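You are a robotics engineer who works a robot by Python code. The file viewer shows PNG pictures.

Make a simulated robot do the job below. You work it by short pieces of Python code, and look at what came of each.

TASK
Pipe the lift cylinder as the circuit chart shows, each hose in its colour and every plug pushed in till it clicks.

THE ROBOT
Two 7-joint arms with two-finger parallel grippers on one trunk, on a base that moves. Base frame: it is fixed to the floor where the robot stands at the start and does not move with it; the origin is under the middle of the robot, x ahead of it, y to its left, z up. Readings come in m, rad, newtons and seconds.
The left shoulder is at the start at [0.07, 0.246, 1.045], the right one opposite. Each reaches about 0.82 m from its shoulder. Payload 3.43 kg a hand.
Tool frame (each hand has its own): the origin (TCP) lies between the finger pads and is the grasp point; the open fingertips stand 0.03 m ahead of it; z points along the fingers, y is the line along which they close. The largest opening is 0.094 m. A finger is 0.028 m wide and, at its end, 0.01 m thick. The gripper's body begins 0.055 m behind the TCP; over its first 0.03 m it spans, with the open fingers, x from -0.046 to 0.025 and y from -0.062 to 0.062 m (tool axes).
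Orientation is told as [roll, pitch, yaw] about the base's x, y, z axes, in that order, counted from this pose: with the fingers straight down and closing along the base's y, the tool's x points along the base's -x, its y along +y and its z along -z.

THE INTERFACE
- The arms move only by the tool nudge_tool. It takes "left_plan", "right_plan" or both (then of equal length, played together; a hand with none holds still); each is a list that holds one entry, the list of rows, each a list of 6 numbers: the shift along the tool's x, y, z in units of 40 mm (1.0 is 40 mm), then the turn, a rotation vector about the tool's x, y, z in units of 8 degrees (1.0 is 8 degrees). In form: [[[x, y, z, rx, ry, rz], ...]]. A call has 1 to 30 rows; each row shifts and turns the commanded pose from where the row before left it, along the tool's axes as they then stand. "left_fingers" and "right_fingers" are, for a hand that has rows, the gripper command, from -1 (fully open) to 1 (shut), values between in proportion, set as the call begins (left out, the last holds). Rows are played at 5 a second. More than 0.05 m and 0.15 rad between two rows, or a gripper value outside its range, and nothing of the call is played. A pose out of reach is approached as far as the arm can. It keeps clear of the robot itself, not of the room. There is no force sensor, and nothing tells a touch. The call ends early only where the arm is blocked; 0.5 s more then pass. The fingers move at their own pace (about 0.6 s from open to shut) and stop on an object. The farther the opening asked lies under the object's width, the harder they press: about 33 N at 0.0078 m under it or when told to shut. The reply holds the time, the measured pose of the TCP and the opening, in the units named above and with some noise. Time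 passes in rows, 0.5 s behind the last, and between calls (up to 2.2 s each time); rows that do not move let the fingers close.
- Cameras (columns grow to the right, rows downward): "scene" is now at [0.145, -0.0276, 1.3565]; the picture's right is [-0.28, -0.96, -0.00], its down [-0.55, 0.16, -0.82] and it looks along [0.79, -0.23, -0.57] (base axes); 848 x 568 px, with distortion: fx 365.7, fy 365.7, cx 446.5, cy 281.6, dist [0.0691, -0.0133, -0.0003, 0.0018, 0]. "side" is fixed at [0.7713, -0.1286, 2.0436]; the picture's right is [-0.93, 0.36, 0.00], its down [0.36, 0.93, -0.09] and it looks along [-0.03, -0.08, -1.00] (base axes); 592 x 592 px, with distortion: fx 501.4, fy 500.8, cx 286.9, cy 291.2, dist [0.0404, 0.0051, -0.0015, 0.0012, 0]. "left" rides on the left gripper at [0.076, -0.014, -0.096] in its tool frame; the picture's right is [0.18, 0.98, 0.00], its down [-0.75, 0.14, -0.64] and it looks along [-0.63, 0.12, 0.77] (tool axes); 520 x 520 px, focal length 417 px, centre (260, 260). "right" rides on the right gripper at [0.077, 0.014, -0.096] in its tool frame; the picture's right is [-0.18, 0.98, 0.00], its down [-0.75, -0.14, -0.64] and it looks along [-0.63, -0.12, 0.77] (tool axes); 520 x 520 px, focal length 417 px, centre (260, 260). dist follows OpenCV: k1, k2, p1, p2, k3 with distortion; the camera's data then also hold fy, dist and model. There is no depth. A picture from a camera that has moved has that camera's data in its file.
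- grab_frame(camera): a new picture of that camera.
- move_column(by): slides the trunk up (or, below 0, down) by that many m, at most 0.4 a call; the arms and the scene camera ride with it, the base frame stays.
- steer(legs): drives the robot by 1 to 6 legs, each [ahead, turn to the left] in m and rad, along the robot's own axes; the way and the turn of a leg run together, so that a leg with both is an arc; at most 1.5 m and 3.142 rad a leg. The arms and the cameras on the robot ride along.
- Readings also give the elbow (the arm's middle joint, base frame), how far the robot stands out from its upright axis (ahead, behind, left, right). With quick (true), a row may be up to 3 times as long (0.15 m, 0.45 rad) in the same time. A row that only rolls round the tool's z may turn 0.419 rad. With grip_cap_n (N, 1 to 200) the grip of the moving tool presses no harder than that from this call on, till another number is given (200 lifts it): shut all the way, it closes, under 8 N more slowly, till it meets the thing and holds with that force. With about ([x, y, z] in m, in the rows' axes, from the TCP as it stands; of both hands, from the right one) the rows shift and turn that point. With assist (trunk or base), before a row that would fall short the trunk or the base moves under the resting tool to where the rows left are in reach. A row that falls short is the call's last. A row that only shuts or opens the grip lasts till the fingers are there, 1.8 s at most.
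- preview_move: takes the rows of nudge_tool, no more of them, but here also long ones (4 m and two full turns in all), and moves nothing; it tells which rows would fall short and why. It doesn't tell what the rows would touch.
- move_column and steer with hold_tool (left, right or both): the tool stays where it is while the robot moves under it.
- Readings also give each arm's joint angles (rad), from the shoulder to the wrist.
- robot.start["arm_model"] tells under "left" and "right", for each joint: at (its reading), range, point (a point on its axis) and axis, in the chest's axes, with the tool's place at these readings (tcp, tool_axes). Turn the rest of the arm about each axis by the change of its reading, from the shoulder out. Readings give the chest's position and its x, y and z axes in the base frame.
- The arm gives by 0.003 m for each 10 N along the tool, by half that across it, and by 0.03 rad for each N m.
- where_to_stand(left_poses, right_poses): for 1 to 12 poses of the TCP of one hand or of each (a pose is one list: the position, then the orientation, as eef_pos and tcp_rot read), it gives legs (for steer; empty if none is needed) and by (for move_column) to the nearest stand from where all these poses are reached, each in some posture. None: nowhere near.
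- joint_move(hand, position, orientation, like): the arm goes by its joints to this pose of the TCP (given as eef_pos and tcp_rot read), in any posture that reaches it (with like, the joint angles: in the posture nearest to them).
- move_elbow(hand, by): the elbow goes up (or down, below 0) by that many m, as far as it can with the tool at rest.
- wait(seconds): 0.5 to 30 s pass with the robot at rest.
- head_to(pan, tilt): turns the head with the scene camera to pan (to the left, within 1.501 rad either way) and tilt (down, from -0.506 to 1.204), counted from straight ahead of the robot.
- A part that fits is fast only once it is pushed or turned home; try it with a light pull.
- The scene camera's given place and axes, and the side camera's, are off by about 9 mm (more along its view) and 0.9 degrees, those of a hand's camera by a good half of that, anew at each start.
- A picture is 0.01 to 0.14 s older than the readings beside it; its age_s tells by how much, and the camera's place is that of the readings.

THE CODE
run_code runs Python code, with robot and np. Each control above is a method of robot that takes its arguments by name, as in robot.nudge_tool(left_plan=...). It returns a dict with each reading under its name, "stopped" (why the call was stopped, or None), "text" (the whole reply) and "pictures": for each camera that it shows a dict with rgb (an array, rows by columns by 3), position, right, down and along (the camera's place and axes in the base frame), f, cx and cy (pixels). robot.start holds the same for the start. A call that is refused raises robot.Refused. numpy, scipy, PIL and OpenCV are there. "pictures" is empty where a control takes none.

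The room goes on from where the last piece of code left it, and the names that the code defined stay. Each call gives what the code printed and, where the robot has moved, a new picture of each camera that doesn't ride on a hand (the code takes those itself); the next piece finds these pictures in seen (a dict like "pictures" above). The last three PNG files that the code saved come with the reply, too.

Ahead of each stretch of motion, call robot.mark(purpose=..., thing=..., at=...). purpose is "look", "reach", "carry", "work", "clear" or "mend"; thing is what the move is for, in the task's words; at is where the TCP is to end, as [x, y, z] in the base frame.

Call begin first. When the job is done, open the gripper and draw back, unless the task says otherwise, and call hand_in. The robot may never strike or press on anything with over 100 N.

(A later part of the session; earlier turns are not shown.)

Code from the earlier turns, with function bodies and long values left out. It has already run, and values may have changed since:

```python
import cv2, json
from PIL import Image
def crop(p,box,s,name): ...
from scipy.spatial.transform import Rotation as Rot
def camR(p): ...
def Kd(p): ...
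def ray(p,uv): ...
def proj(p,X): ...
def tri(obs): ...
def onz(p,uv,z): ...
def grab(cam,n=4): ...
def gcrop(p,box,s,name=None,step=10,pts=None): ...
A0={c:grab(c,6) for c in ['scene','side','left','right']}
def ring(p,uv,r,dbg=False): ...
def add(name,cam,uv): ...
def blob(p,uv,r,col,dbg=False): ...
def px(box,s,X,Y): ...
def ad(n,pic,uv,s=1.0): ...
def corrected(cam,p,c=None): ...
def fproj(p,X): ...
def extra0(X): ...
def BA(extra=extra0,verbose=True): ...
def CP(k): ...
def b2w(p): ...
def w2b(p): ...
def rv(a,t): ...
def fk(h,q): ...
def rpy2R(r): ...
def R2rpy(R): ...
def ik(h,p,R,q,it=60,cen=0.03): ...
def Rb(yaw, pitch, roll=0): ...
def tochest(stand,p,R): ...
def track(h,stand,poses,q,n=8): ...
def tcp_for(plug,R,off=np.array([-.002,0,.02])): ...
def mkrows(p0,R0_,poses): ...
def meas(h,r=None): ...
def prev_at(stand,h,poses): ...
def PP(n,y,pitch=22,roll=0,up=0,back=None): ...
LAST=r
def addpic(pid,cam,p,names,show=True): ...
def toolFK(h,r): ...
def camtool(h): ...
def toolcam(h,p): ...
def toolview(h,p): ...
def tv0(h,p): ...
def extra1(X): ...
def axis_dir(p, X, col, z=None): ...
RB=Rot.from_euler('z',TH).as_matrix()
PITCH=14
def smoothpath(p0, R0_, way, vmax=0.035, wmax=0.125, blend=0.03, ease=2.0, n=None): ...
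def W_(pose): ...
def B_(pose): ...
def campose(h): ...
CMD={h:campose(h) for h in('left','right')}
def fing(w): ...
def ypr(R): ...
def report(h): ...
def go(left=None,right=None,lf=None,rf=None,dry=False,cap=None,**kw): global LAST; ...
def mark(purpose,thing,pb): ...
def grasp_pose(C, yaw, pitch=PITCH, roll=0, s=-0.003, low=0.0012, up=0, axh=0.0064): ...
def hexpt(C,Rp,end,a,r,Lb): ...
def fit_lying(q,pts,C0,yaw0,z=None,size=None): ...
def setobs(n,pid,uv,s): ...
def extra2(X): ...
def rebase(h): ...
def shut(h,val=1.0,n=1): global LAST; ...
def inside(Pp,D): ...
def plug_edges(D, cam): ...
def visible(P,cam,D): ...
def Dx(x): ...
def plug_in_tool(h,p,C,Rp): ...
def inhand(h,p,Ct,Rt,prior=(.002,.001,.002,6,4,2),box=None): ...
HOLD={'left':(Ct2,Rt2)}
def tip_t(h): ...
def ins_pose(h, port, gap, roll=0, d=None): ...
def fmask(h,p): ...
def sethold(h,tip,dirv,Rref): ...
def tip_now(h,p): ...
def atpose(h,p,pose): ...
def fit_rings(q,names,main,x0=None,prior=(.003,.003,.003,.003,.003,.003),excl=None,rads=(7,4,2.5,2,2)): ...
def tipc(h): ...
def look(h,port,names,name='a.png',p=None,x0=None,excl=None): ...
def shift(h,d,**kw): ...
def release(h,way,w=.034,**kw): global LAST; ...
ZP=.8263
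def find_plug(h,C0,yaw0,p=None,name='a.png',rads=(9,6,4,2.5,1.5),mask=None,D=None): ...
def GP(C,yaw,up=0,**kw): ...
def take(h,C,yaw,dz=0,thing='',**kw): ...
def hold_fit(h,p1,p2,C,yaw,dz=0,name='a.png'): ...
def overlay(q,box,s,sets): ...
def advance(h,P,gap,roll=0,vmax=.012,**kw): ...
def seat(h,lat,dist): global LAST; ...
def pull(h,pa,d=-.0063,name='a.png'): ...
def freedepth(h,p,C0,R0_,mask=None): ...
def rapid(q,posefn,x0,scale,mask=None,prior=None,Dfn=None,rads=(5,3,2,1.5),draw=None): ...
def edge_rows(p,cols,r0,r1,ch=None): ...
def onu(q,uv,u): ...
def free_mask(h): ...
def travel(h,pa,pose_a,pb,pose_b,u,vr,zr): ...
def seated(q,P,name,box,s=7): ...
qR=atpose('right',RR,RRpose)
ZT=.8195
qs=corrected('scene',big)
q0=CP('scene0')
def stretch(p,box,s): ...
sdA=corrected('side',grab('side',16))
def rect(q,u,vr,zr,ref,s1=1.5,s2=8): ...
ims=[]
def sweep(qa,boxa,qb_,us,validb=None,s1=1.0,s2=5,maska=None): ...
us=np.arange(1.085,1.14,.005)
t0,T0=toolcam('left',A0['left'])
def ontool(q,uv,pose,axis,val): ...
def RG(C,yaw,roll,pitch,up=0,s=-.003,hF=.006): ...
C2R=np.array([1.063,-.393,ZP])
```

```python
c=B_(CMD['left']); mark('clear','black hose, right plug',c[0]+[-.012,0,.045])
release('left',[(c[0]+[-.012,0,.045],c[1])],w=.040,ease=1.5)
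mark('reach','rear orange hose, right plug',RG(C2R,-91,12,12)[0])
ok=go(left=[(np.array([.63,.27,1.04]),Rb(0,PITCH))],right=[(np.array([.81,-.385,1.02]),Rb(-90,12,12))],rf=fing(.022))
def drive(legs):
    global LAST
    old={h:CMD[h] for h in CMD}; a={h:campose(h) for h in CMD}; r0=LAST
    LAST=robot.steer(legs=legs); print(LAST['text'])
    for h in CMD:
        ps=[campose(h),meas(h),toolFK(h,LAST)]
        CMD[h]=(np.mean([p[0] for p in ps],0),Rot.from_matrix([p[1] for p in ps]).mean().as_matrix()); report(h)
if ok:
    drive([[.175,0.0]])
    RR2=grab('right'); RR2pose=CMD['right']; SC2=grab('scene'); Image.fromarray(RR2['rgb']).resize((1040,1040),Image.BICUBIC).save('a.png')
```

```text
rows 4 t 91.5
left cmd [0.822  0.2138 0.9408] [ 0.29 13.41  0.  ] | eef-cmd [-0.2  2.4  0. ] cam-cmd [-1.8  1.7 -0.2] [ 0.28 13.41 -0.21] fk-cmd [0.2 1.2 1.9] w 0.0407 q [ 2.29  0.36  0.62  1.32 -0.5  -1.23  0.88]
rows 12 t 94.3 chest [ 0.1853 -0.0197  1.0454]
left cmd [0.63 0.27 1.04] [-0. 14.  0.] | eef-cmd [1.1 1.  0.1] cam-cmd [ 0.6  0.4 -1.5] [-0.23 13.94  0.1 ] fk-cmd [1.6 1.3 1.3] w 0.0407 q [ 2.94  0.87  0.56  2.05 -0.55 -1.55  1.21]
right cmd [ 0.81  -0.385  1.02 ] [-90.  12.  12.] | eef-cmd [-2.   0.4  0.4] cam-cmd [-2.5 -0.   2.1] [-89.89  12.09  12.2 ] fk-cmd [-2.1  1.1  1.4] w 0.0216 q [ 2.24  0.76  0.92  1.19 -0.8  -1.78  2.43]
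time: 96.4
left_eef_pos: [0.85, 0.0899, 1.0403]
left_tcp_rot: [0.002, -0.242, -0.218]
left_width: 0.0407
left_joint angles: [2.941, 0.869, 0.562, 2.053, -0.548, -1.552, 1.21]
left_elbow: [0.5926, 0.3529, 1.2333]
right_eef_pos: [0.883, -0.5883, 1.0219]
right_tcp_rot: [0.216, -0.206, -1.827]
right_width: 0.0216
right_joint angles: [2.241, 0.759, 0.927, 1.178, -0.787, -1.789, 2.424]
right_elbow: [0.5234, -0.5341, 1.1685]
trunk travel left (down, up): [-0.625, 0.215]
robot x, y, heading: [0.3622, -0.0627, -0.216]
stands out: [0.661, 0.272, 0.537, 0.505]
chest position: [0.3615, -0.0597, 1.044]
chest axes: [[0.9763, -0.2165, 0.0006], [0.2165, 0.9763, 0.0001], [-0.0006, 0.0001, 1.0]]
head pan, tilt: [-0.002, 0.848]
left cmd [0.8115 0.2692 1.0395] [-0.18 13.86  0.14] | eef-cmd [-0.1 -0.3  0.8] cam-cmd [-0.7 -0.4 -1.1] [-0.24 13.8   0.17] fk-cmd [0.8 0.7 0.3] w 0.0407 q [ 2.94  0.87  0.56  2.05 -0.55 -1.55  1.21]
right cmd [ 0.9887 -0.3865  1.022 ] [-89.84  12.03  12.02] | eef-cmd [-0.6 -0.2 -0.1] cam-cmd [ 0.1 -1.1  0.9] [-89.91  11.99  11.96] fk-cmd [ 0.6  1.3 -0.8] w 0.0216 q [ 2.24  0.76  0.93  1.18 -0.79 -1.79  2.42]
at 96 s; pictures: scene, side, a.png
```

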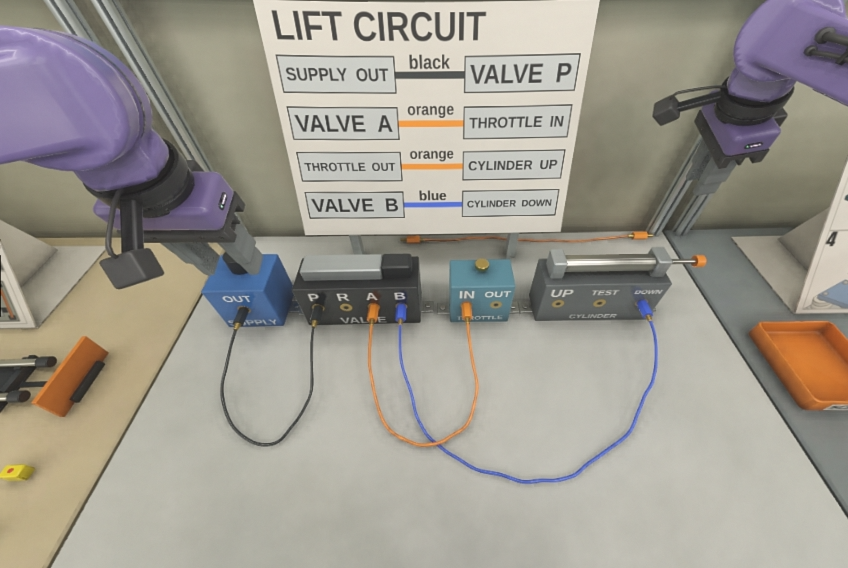

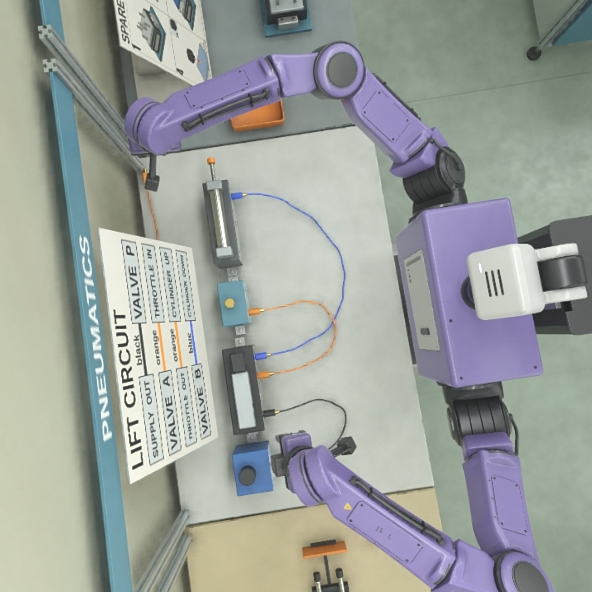

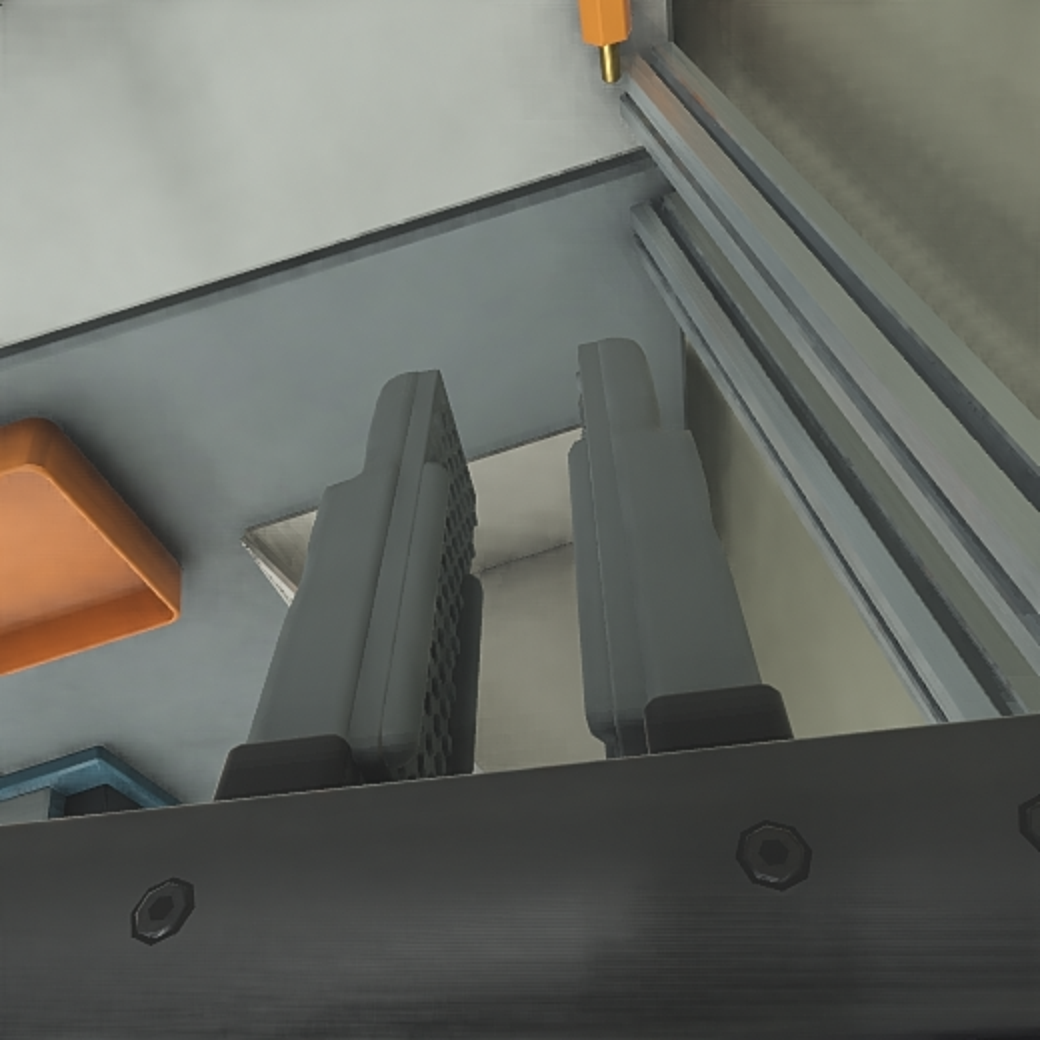

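```python
q2=atpose('right',RR2,RR2pose); s2=corrected('scene',SC2)
for nm,uv in dict(tip=(305.5,39),front=(303,21)).items(): print(nm,w2b(onz(q2,uv,ZP)))
for nm,uv in dict(postFL=(315.5,27.5),postFR=(310,49),postBL=(336,20.5),edge=(336,3),npostFL=(315,103)).items(): print(nm,w2b(onz(q2,uv,ZT)))
print('scene plug',w2b(onz(s2,blob(s2,(640,235),12,'orange'),ZP)),w2b(onz(s2,blob(s2,(414,239),12,'orange'),ZP)))
def hand_boxes(pose):
    B={'housing':(-.025,.025,-.047,.047,-.102,-.054),'box':(-.046,-.02,-.02,.02,-.125,-.07)}
    return {k:np.array([[x,y,z] for x in b[:2] for y in b[2:4] for z in b[4:]])@pose[1].T+pose[0] for k,b in B.items()}
hb=hand_boxes(RR2pose)
Image.fromarray(overlay(s2,(630,40,830,260),5,[])).save('a.png')
gcrop(RR2,(270,0,370,80),10,'b.png',10)
SD2=grab('side'); lp=CMD['left']; print(np.round(proj(corrected('side',SD2),hand_boxes(lp)['box']),1))
Image.fromarray(np.hstack([gcrop(SD2,(255,415,345,505),8),gcrop(SD2,(105,85,195,175),8)])).save('c.png')
```

```text
tip [ 1.0616 -0.4179  0.8263]
front [ 1.0611 -0.4067  0.8263]
postFL [ 1.0708 -0.4158  0.8195]
postFR [ 1.0658 -0.4284  0.8195]
postBL [ 1.085  -0.4154  0.8195]
edge [ 1.0854 -0.405   0.8195]
npostFL [ 1.0659 -0.4691  0.8195]
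scene plug [ 1.0635 -0.395   0.8263] [1.0644 0.0706 0.8263]
[[278.3 460.8]
 [271.5 454.5]
 [281.9 485. ]
 [274.8 477.3]
 [293.  457.5]
 [285.4 451.4]
 [296.7 481.6]
 [288.7 474.1]]
at 96 s; pictures: a.png, b.png, c.png
```

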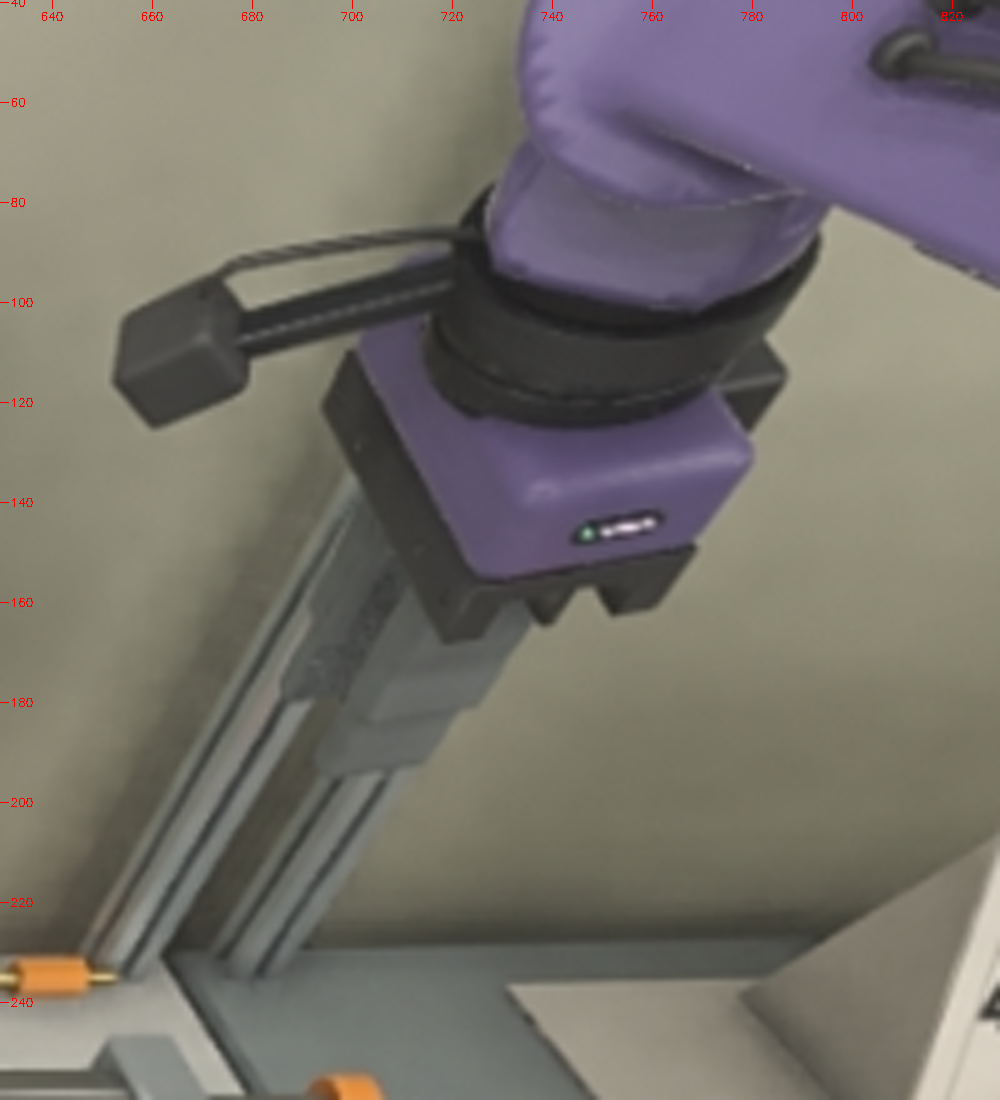

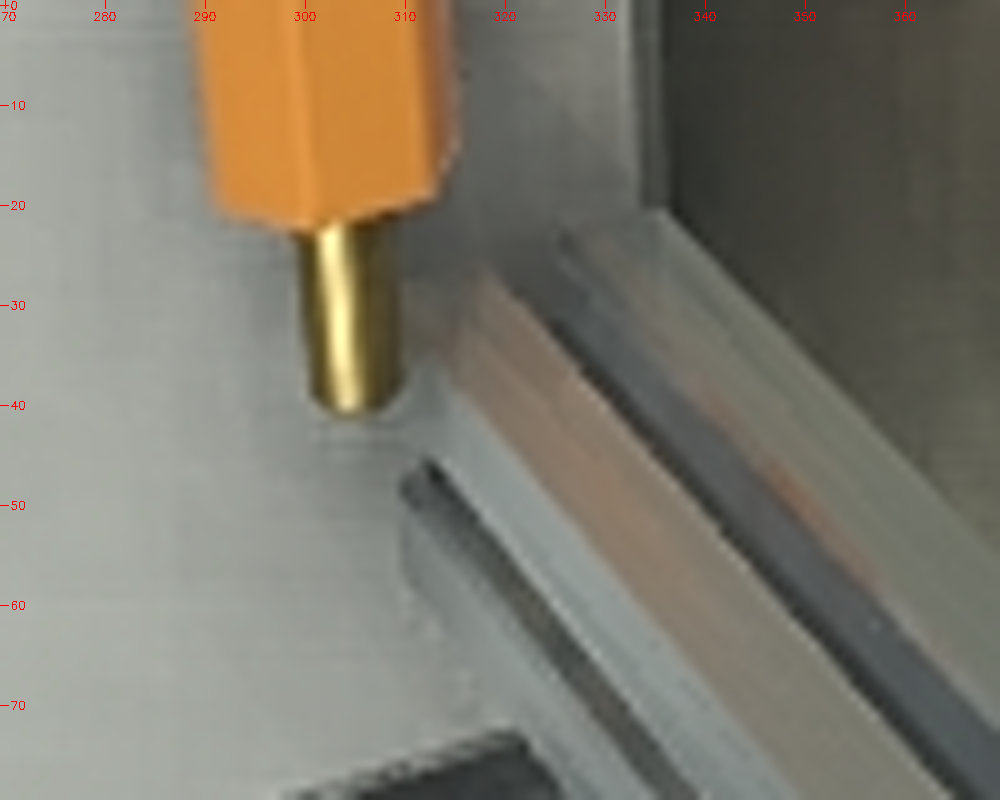

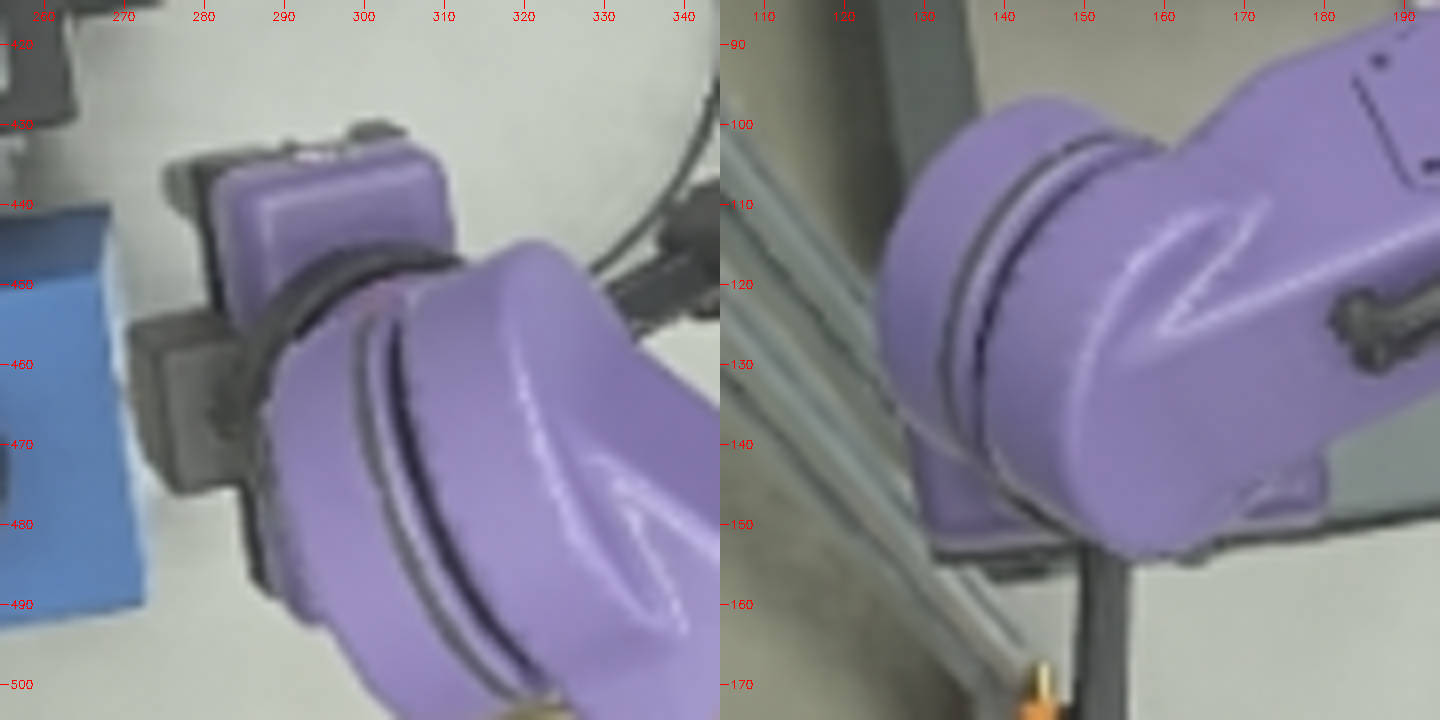

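```python
C0=np.array([1.0622,-.3935,ZP]); hv=RG(C0,-91,12,12,up=.035)
mark('reach','rear orange hose, right plug',RG(C0,-91,12,12)[0])
if go(right=[(hv[0]+[-.012,0,.035],hv[1]),hv],vmax=.025):
    C,yaw,p=find_plug('right',C0,-91); RR3=p; RR3pose=CMD['right']; print(w2b(LAST['right_elbow']))
```

```text
rows 8 t 98.5 chest [ 0.3626 -0.0595  1.0462]
right cmd [ 1.0492 -0.384   0.8883] [-91.  12.  12.] | eef-cmd [ 0.9 -1.8  0.5] cam-cmd [ 1.2 -1.7  0.9] [-91.07  11.94  11.8 ] fk-cmd [0.7 0.6 0.3] w 0.0216 q [ 1.9   0.6   0.92  0.89 -0.89 -1.48  2.26]
plug [  1.0627  -0.3913 -89.9525   0.8263] res 0.57 n 96
[ 0.681  -0.3711  1.1103]
at 98 s; pictures: scene, side, a.png
```

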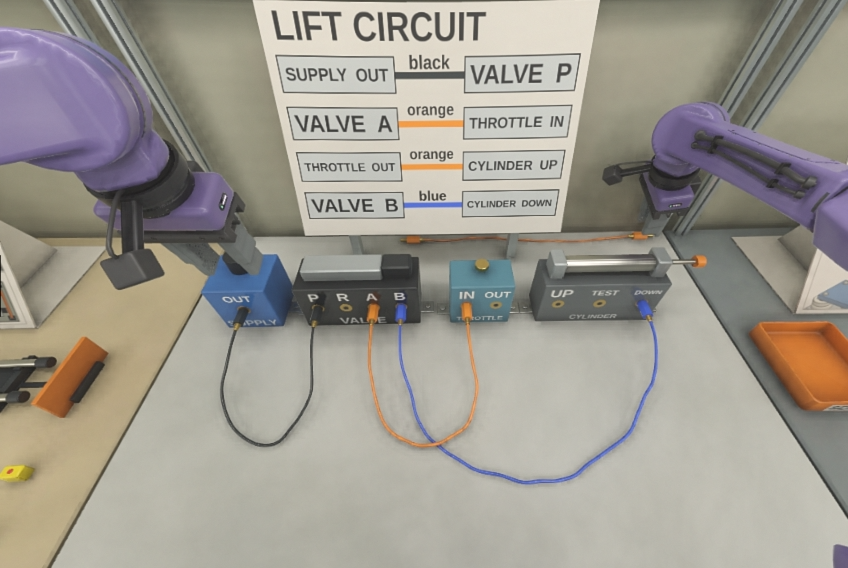

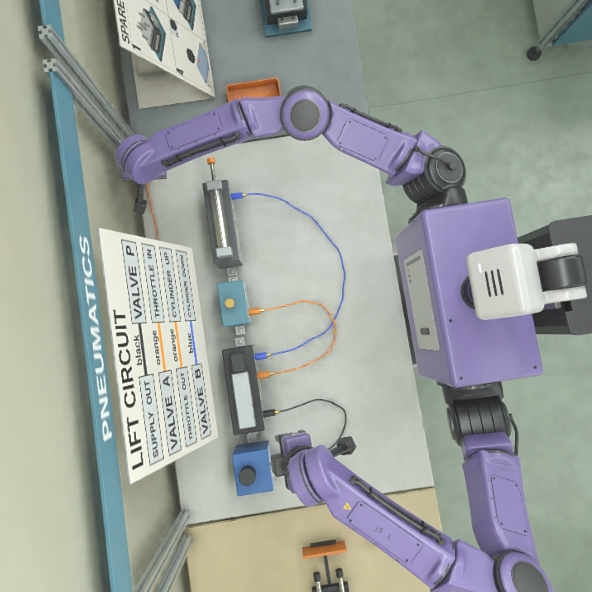

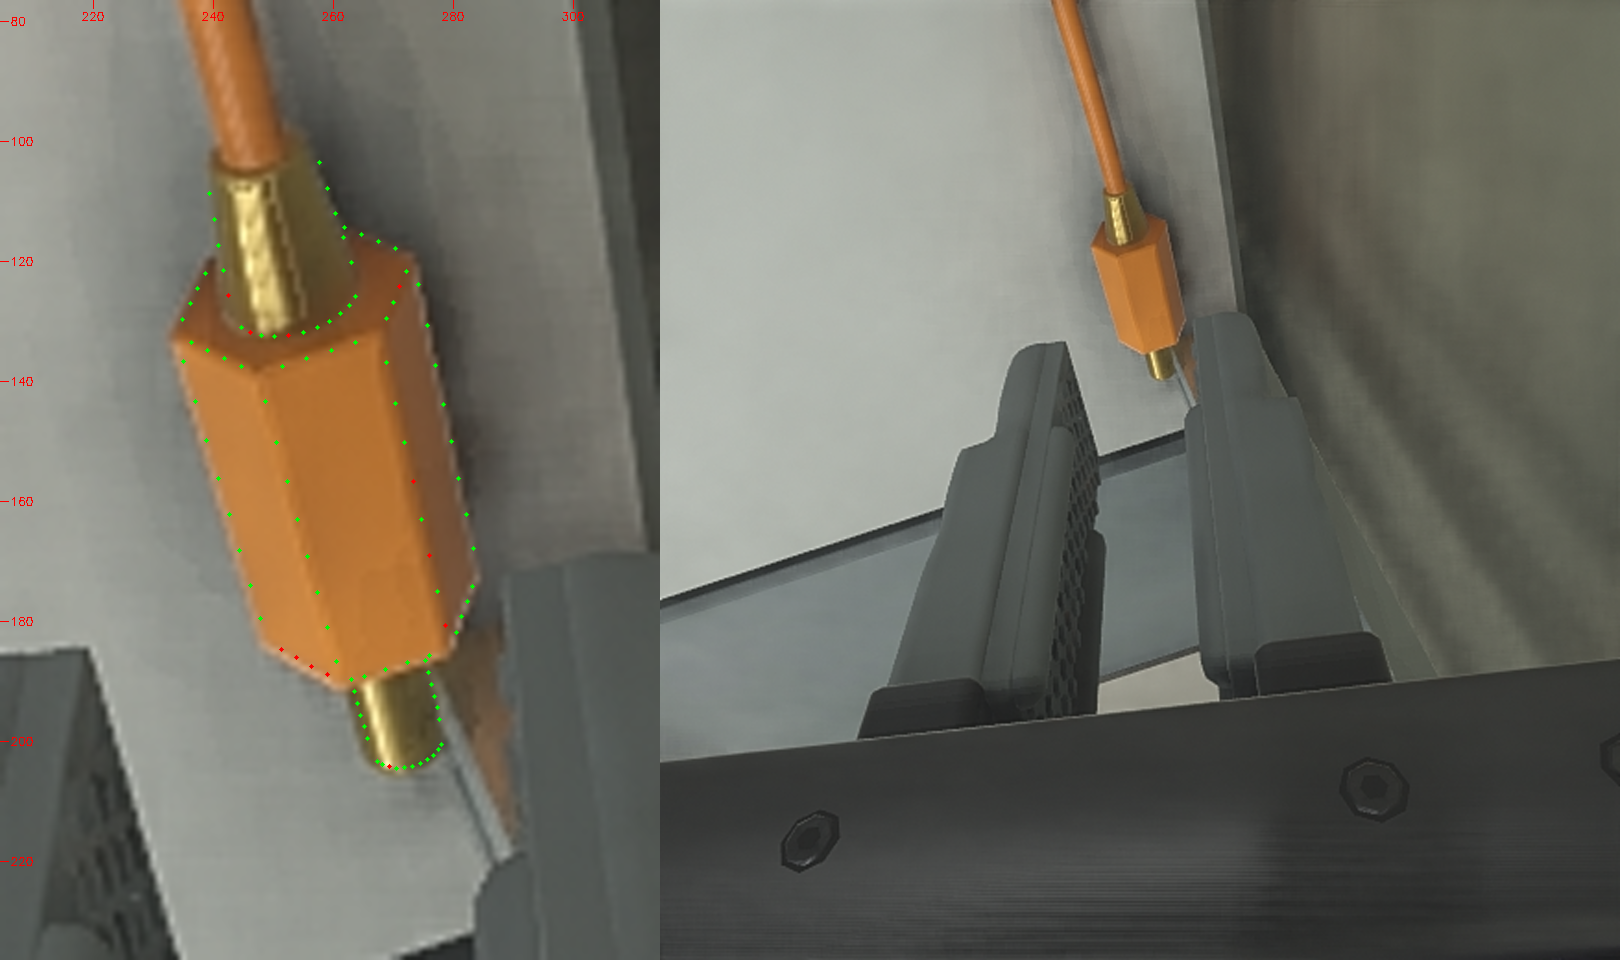

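```python
g=RG(C,yaw,12,10,hF=.0054,s=-.0036); mark('reach','rear orange hose, right plug',g[0])
go(right=[g],vmax=.012)
p1=grab('right')
q=atpose('right',p1,CMD['right']); pf=lambda x:(b2w([x[0],x[1],x[3]]),RB@Rot.from_euler('z',x[2],degrees=True).as_matrix())
c=proj(q,b2w(C)); box=(int(c[0])-55,int(c[1])-70,int(c[0])+55,int(c[1])+80)
x,e,n,im1=rapid(q,pf,[C[0],C[1],yaw,ZP],[1e-3,1e-3,1,1e-3],prior=np.array([.003,.003,4,.002]),draw=(box,6),mask=lambda uv:uv[:,0]<np.interp(uv[:,1],[215,225,300],[288,283,288])); print('open',x,e,n)
Cw,Rw=pf(x); t,R=CMD['right']; Ct,Rt=R.T@(Cw-t),R.T@Rw; print('tool',Ct,Rt[:,0])
Image.fromarray(np.hstack([im1,cv2.resize(p1['rgb'],(900,900),interpolation=cv2.INTER_CUBIC)])).save('a.png')
```

```text
rows 5 t 100.0 chest [ 0.3621 -0.0592  1.0458]
right cmd [ 1.0569 -0.3825  0.8537] [-89.95  10.    12.  ] | eef-cmd [ 1.2 -1.1  1.3] cam-cmd [ 0.8 -0.3  3. ] [-89.91  10.16  11.94] fk-cmd [1.6 1.1 2.8] w 0.0211 q [ 1.81  0.57  0.97  0.82 -0.91 -1.42  2.18]
open [  1.0616  -0.3901 -90.2293   0.8248] 0.1849872313748297 94
tool [-0.0024 -0.0013  0.0301] [-0.985  -0.0047  0.1727]
at 100 s; pictures: scene, side, a.png
```

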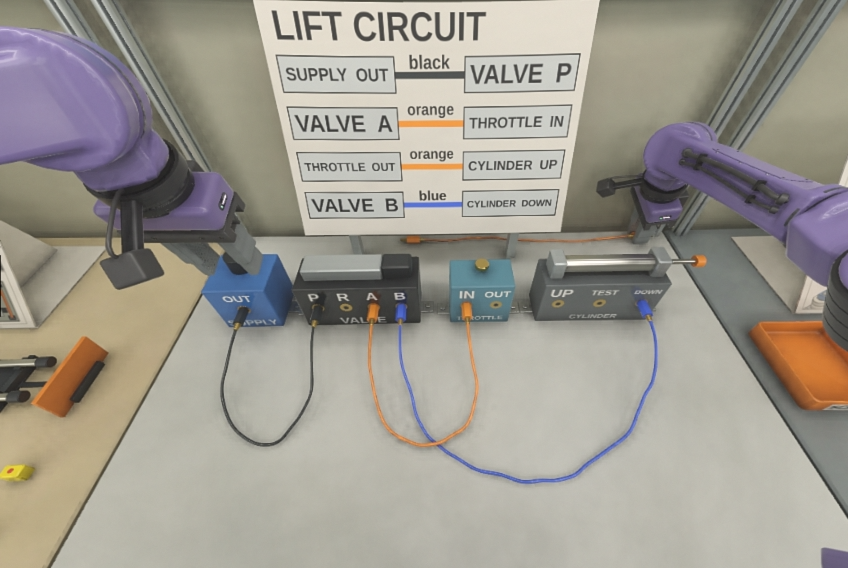

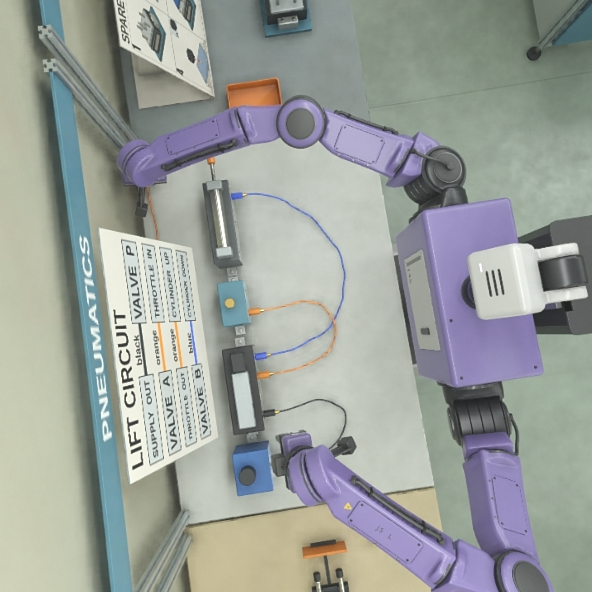

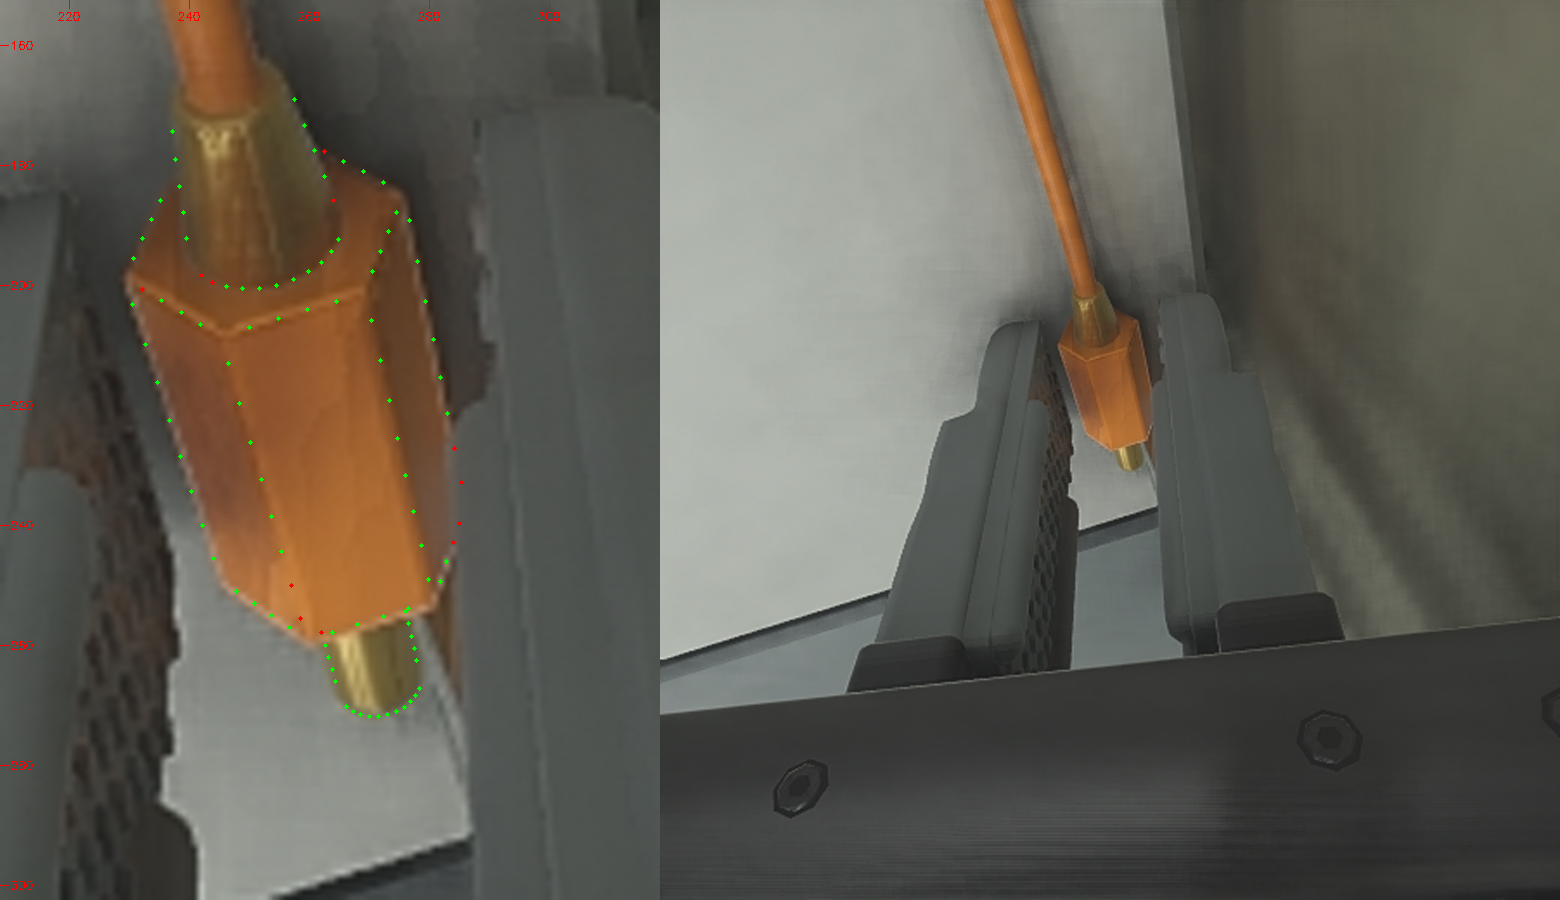

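```python
qa=atpose('right',RR3,(RR3pose[0]+b2w([.0008,-.001,.0003]),RR3pose[1])); qb_=atpose('right',p1,(CMD['right'][0]+b2w([.0019,-.0022,.0018]),CMD['right'][1]))
us=np.arange(1.088,1.135,.003); print(us)
for box in[(400,5,518,120),(420,60,518,200),(380,5,518,200)]:
    print(np.round(sweep(qa,box,qb_,us,s1=3,s2=14),2)); 
    print(np.round(sweep(qa,box,q2,us,s1=3,s2=14,validb=lambda U,V,X:V<(U-350)*.9),2))
Image.fromarray(np.hstack([np.clip((lambda g:(cv2.GaussianBlur(g,(0,0),3)-cv2.GaussianBlur(g,(0,0),20))*30+128)(x['rgb'][:350,300:].astype(np.float32).mean(2)),0,255).astype(np.uint8) for x in(RR2,RR3,p1)])).resize((1650,875)).save('a.png')
```

```text
[1.088 1.091 1.094 1.097 1.1   1.103 1.106 1.109 1.112 1.115 1.118 1.121 1.124 1.127 1.13  1.133]
[ 0.28 -0.07 -0.35 -0.36 -0.1   0.21  0.46  0.61  0.67  0.67  0.63  0.58  0.51  0.43  0.37  0.31]
[nan nan nan nan nan nan nan nan nan nan nan nan nan nan nan nan]
[0.31 0.34 0.4  0.42 0.4  0.4  0.38 0.36 0.36 0.36 0.38 0.4  0.42 0.44 0.46 0.47]
[  nan   nan   nan   nan   nan   nan   nan   nan -0.56  0.15 -0.2  -0.14 -0.01 -0.16 -0.06  0.19]
[-0.08  0.04  0.19  0.34  0.46  0.57  0.64  0.7   0.73  0.73  0.73  0.71  0.7   0.67  0.65  0.63]
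[  nan   nan   nan   nan  0.45  0.6   0.73  0.73  0.07 -0.48 -0.73 -0.73 -0.5  -0.27 -0.02  0.22]
at 100 s; pictures: a.png
```

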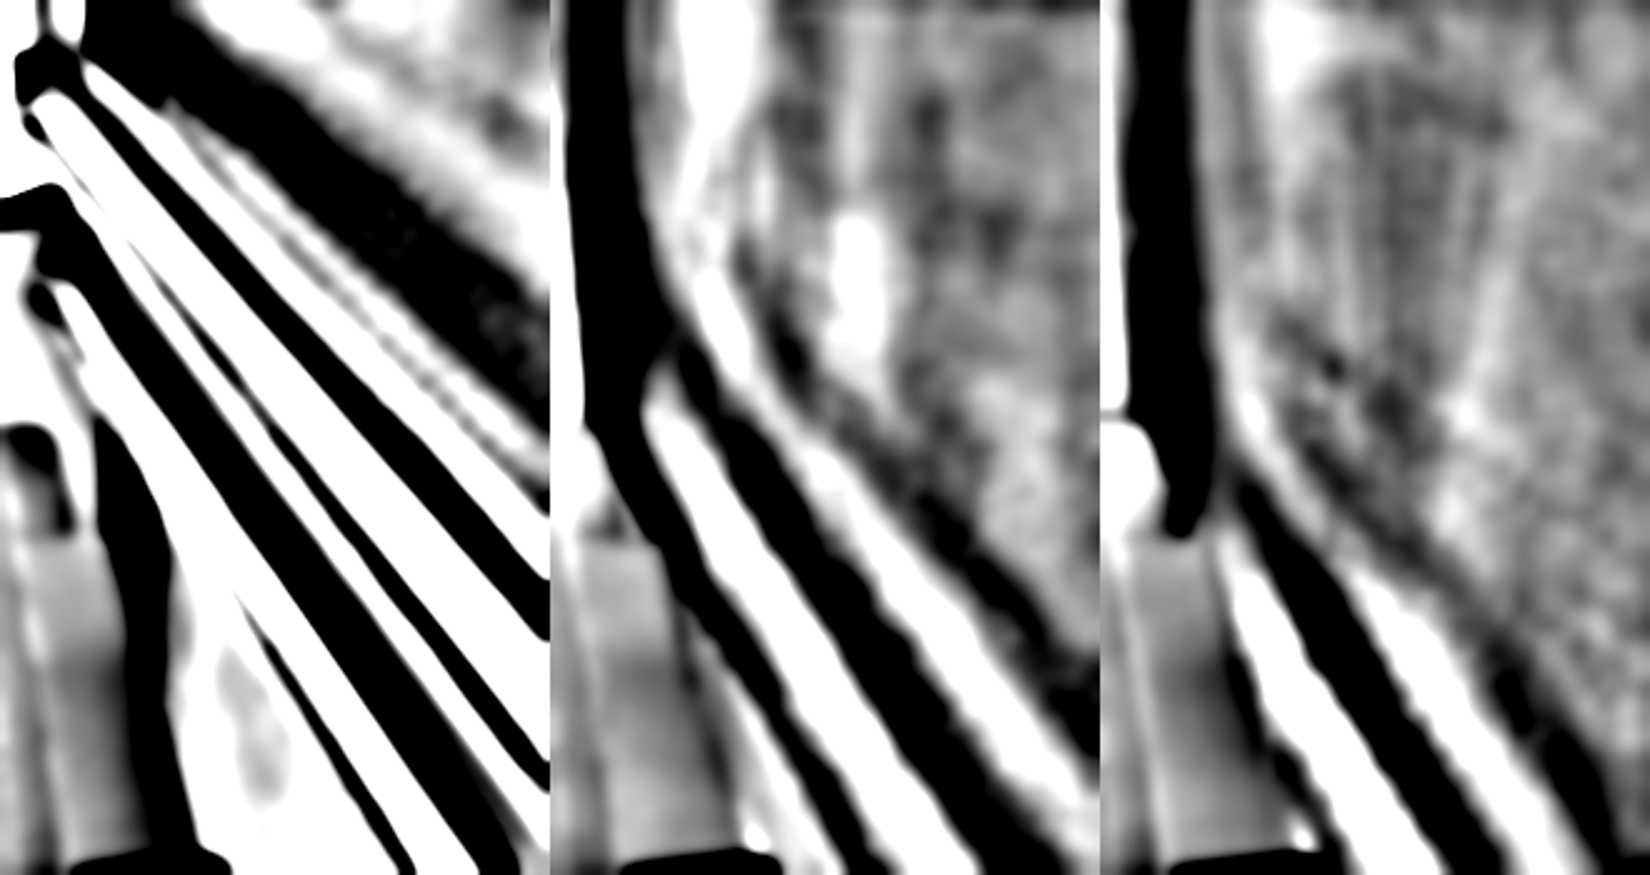

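```python
C=np.array([1.0617,-.3905,ZP]); yaw=-90.2
g=RG(C,yaw,8.5,12,hF=.0045,s=-.0034); mark('reach','rear orange hose, right plug',g[0])
go(right=[g],vmax=.01,ease=1.0)
p1=grab('right'); shut('right'); p2=grab('right')
q=atpose('right',p1,CMD['right']); c=proj(q,b2w(C)); box=(int(c[0])-50,int(c[1])-70,int(c[0])+50,int(c[1])+80)
x,e,n,im1=rapid(q,pf,[C[0],C[1],yaw,ZP-.001],[1e-3,1e-3,1,1e-3],prior=np.array([.003,.003,4,.002]),draw=(box,7),mask=lambda uv:uv[:,0]<np.interp(uv[:,1],[215,225,300],[288,283,288])); print('open',x,e,n)
Cw,Rw=pf(x); t,R=CMD['right']; Ct,Rt=R.T@(Cw-t),R.T@Rw; print('tool',Ct,Rt[:,0])
C2,R2,im2=inhand('right',p2,Ct,Rt,prior=(.002,.002,.0005,10,1,2),box=box); HOLD['right']=(C2,R2)
Image.fromarray(np.hstack([im1,im2])).save('a.png')
```

```text
rows 2 t 100.7 chest [ 0.3624 -0.0592  1.0457]
right cmd [ 1.0578 -0.3808  0.8529] [-90.2  12.    8.5] | eef-cmd [ 4.  -1.4  1.9] cam-cmd [ 3.8 -1.8  3.7] [-90.15  12.15   8.62] fk-cmd [2.6 0.3 3. ] w 0.0213 q [ 1.77  0.5   0.97  0.69 -0.85 -1.52  2.18]
t 101.3 None
right cmd [ 1.0578 -0.3808  0.8529] [-90.2  12.    8.5] | eef-cmd [1.7 0.1 1.4] cam-cmd [ 2.1 -1.2  2.5] [-90.19  12.24   8.51] fk-cmd [ 1.4 -0.3  2.2] w 0.0129 q [ 1.77  0.5   0.96  0.69 -0.85 -1.52  2.18]
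open [  1.0605  -0.3894 -90.2083   0.8249] 0.2614279144318914 95
tool [-0.0025 -0.0014  0.0293] [-0.9782 -0.0001  0.2079]
in hand: shift mm [-0.57  0.35  0.27] turn [ 9.2 -0.1 -0.3] res 0.60 n 27 C [-0.002  -0.0011  0.029 ] dir [-0.9785 -0.0051  0.2063]
at 101 s; pictures: scene, side, a.png
```

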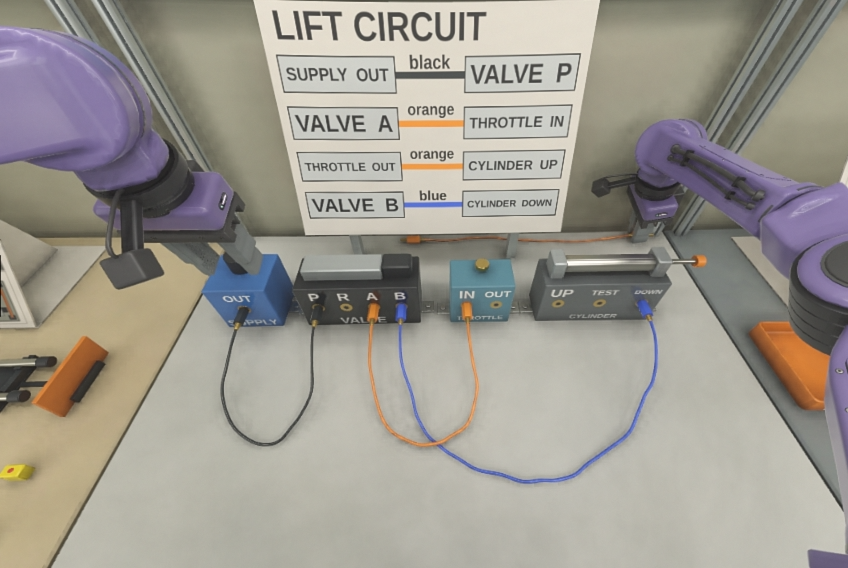

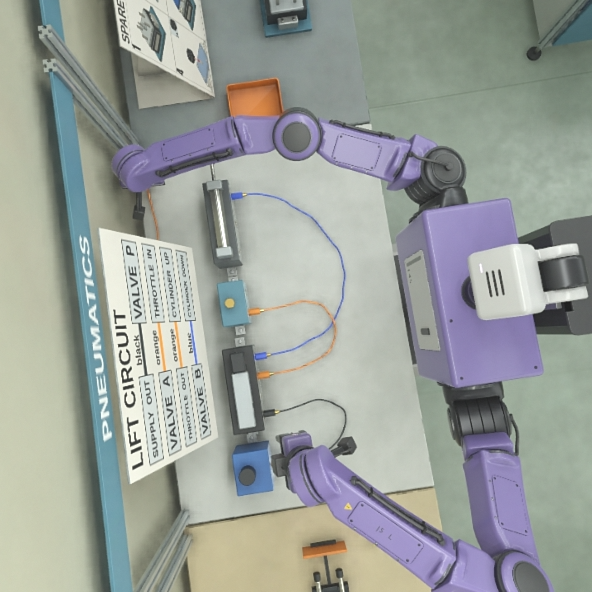

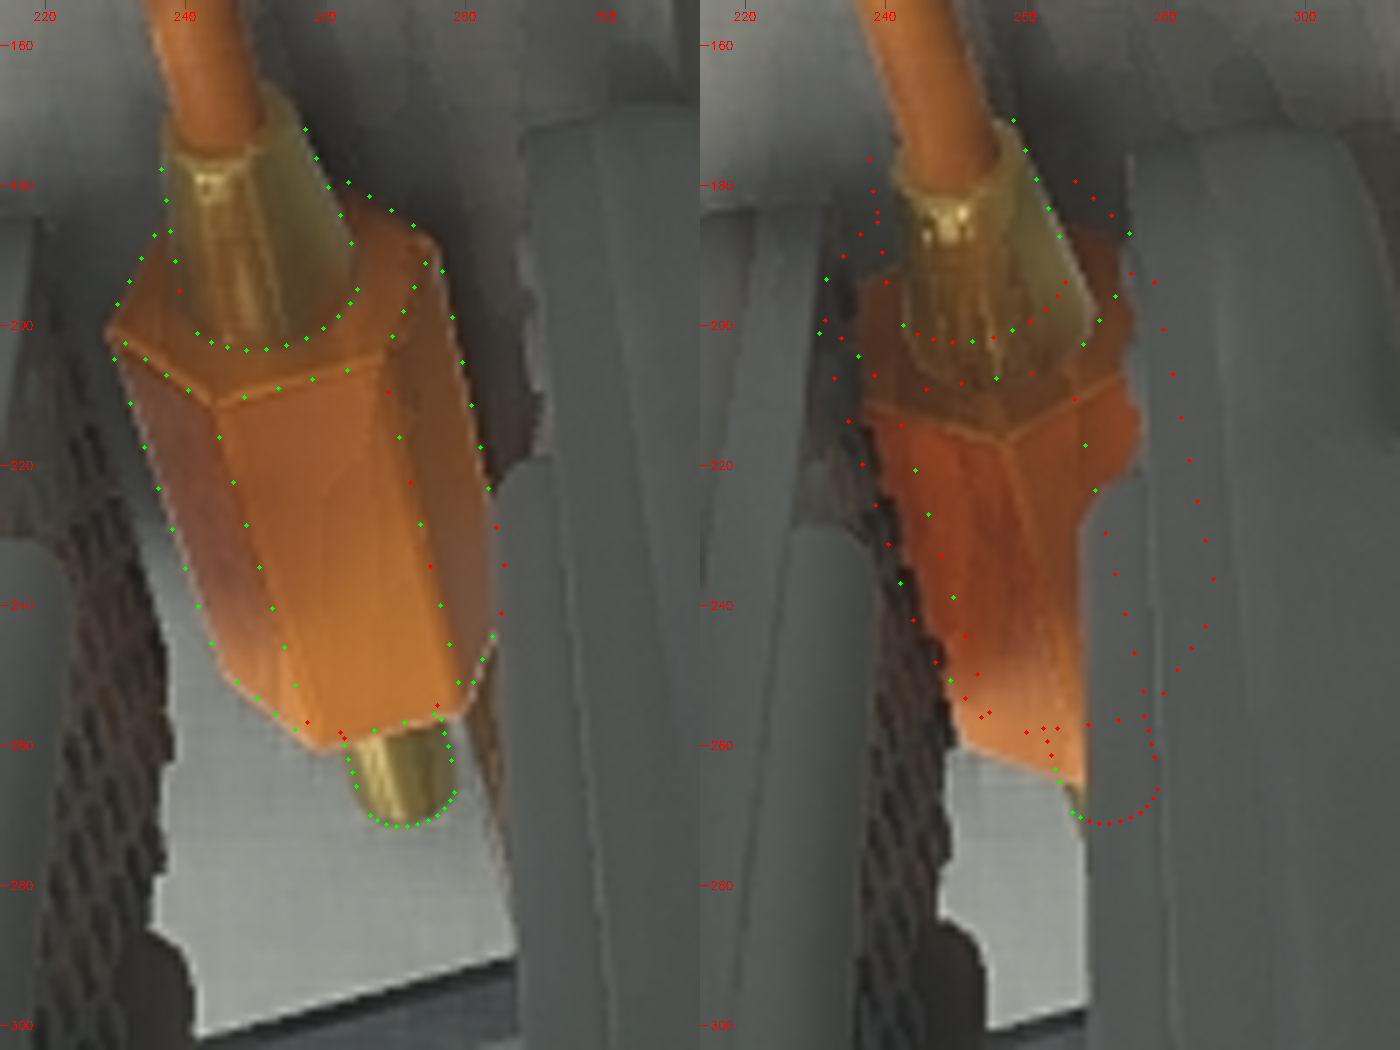

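```python
import inspect, time
from PIL import Image
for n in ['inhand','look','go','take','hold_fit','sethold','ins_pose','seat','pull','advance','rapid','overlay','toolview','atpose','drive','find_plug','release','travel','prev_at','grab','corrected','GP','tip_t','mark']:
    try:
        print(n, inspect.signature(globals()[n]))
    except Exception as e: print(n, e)
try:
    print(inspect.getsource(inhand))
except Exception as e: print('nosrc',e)
pr=grab('right'); ps=grab('scene'); pd=grab('side')
Image.fromarray(pr['rgb']).resize((1040,1040),Image.LANCZOS).save('r.png')
Image.fromarray(ps['rgb']).resize((1272,852),Image.LANCZOS).save('s.png')
Image.fromarray(pd['rgb']).resize((1184,1184),Image.LANCZOS).save('d.png')
print(HOLD['right'])
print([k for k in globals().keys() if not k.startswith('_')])
```

```text
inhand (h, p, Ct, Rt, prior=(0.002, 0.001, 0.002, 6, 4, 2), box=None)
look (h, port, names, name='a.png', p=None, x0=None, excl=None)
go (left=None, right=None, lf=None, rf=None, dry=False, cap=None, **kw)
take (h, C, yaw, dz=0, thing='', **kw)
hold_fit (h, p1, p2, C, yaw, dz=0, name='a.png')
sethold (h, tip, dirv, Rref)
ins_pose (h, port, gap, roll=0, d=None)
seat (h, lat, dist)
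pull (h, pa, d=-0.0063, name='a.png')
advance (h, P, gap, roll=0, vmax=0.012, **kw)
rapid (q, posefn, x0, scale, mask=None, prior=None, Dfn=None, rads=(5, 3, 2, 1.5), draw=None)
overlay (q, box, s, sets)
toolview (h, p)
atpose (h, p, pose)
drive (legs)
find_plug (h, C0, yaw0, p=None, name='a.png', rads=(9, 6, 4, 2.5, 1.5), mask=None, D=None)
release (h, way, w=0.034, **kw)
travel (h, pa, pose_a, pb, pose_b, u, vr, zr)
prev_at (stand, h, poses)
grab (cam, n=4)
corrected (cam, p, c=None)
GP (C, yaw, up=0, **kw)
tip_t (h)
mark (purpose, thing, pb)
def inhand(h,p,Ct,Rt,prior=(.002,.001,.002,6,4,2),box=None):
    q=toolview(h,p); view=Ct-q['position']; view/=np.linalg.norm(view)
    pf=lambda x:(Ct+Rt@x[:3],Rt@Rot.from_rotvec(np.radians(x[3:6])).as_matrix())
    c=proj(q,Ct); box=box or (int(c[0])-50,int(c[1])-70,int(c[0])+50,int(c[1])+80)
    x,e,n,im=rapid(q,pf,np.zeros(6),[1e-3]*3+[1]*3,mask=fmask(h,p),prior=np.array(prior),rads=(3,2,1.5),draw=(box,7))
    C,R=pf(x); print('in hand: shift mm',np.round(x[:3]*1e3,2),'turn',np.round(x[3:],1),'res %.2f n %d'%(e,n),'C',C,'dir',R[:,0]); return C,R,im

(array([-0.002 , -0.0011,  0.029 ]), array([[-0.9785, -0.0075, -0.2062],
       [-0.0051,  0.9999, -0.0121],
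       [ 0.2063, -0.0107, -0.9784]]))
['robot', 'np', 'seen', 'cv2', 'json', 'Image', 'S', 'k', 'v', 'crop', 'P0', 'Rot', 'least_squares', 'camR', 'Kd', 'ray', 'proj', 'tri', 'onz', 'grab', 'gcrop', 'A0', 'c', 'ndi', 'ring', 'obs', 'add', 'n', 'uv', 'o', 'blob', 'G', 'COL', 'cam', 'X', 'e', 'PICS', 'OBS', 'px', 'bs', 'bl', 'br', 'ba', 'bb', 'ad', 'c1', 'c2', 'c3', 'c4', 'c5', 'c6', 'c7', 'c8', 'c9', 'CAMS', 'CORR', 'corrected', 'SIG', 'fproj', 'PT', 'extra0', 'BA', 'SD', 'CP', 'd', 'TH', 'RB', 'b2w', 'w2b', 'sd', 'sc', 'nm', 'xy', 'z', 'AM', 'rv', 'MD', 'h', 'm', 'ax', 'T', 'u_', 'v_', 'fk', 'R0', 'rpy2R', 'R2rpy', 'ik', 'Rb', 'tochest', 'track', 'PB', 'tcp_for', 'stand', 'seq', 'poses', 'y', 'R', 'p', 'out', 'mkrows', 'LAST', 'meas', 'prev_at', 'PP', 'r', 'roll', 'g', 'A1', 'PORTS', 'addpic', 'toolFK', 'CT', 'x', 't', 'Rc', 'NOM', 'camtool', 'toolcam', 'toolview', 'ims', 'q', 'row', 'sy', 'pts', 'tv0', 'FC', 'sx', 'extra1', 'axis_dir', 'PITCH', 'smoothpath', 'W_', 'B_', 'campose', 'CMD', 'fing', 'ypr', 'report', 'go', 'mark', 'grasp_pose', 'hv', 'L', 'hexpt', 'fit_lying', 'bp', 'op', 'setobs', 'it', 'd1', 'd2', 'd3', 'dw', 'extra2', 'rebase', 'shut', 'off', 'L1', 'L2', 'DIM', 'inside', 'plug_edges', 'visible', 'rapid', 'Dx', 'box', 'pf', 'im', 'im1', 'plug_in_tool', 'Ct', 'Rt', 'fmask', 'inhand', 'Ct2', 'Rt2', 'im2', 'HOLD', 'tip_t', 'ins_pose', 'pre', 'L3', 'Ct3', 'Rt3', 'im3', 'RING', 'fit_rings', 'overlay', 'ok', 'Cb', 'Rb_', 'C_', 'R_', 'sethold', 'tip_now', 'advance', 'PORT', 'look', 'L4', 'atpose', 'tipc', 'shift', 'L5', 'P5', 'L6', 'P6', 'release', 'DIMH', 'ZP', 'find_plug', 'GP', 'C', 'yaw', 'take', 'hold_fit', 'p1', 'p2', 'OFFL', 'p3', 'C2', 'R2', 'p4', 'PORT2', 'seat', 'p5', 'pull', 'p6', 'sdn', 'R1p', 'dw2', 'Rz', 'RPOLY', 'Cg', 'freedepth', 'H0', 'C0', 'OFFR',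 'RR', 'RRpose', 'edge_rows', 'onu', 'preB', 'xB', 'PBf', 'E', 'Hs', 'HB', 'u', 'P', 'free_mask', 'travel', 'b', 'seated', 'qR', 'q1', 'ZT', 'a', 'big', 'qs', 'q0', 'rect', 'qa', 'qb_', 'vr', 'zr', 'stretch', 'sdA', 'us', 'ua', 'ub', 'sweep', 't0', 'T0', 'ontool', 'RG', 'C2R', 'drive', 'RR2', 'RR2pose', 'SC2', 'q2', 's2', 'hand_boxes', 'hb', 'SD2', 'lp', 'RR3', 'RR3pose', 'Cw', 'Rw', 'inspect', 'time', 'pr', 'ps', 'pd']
at 101 s; pictures: r.png, s.png, d.png
```

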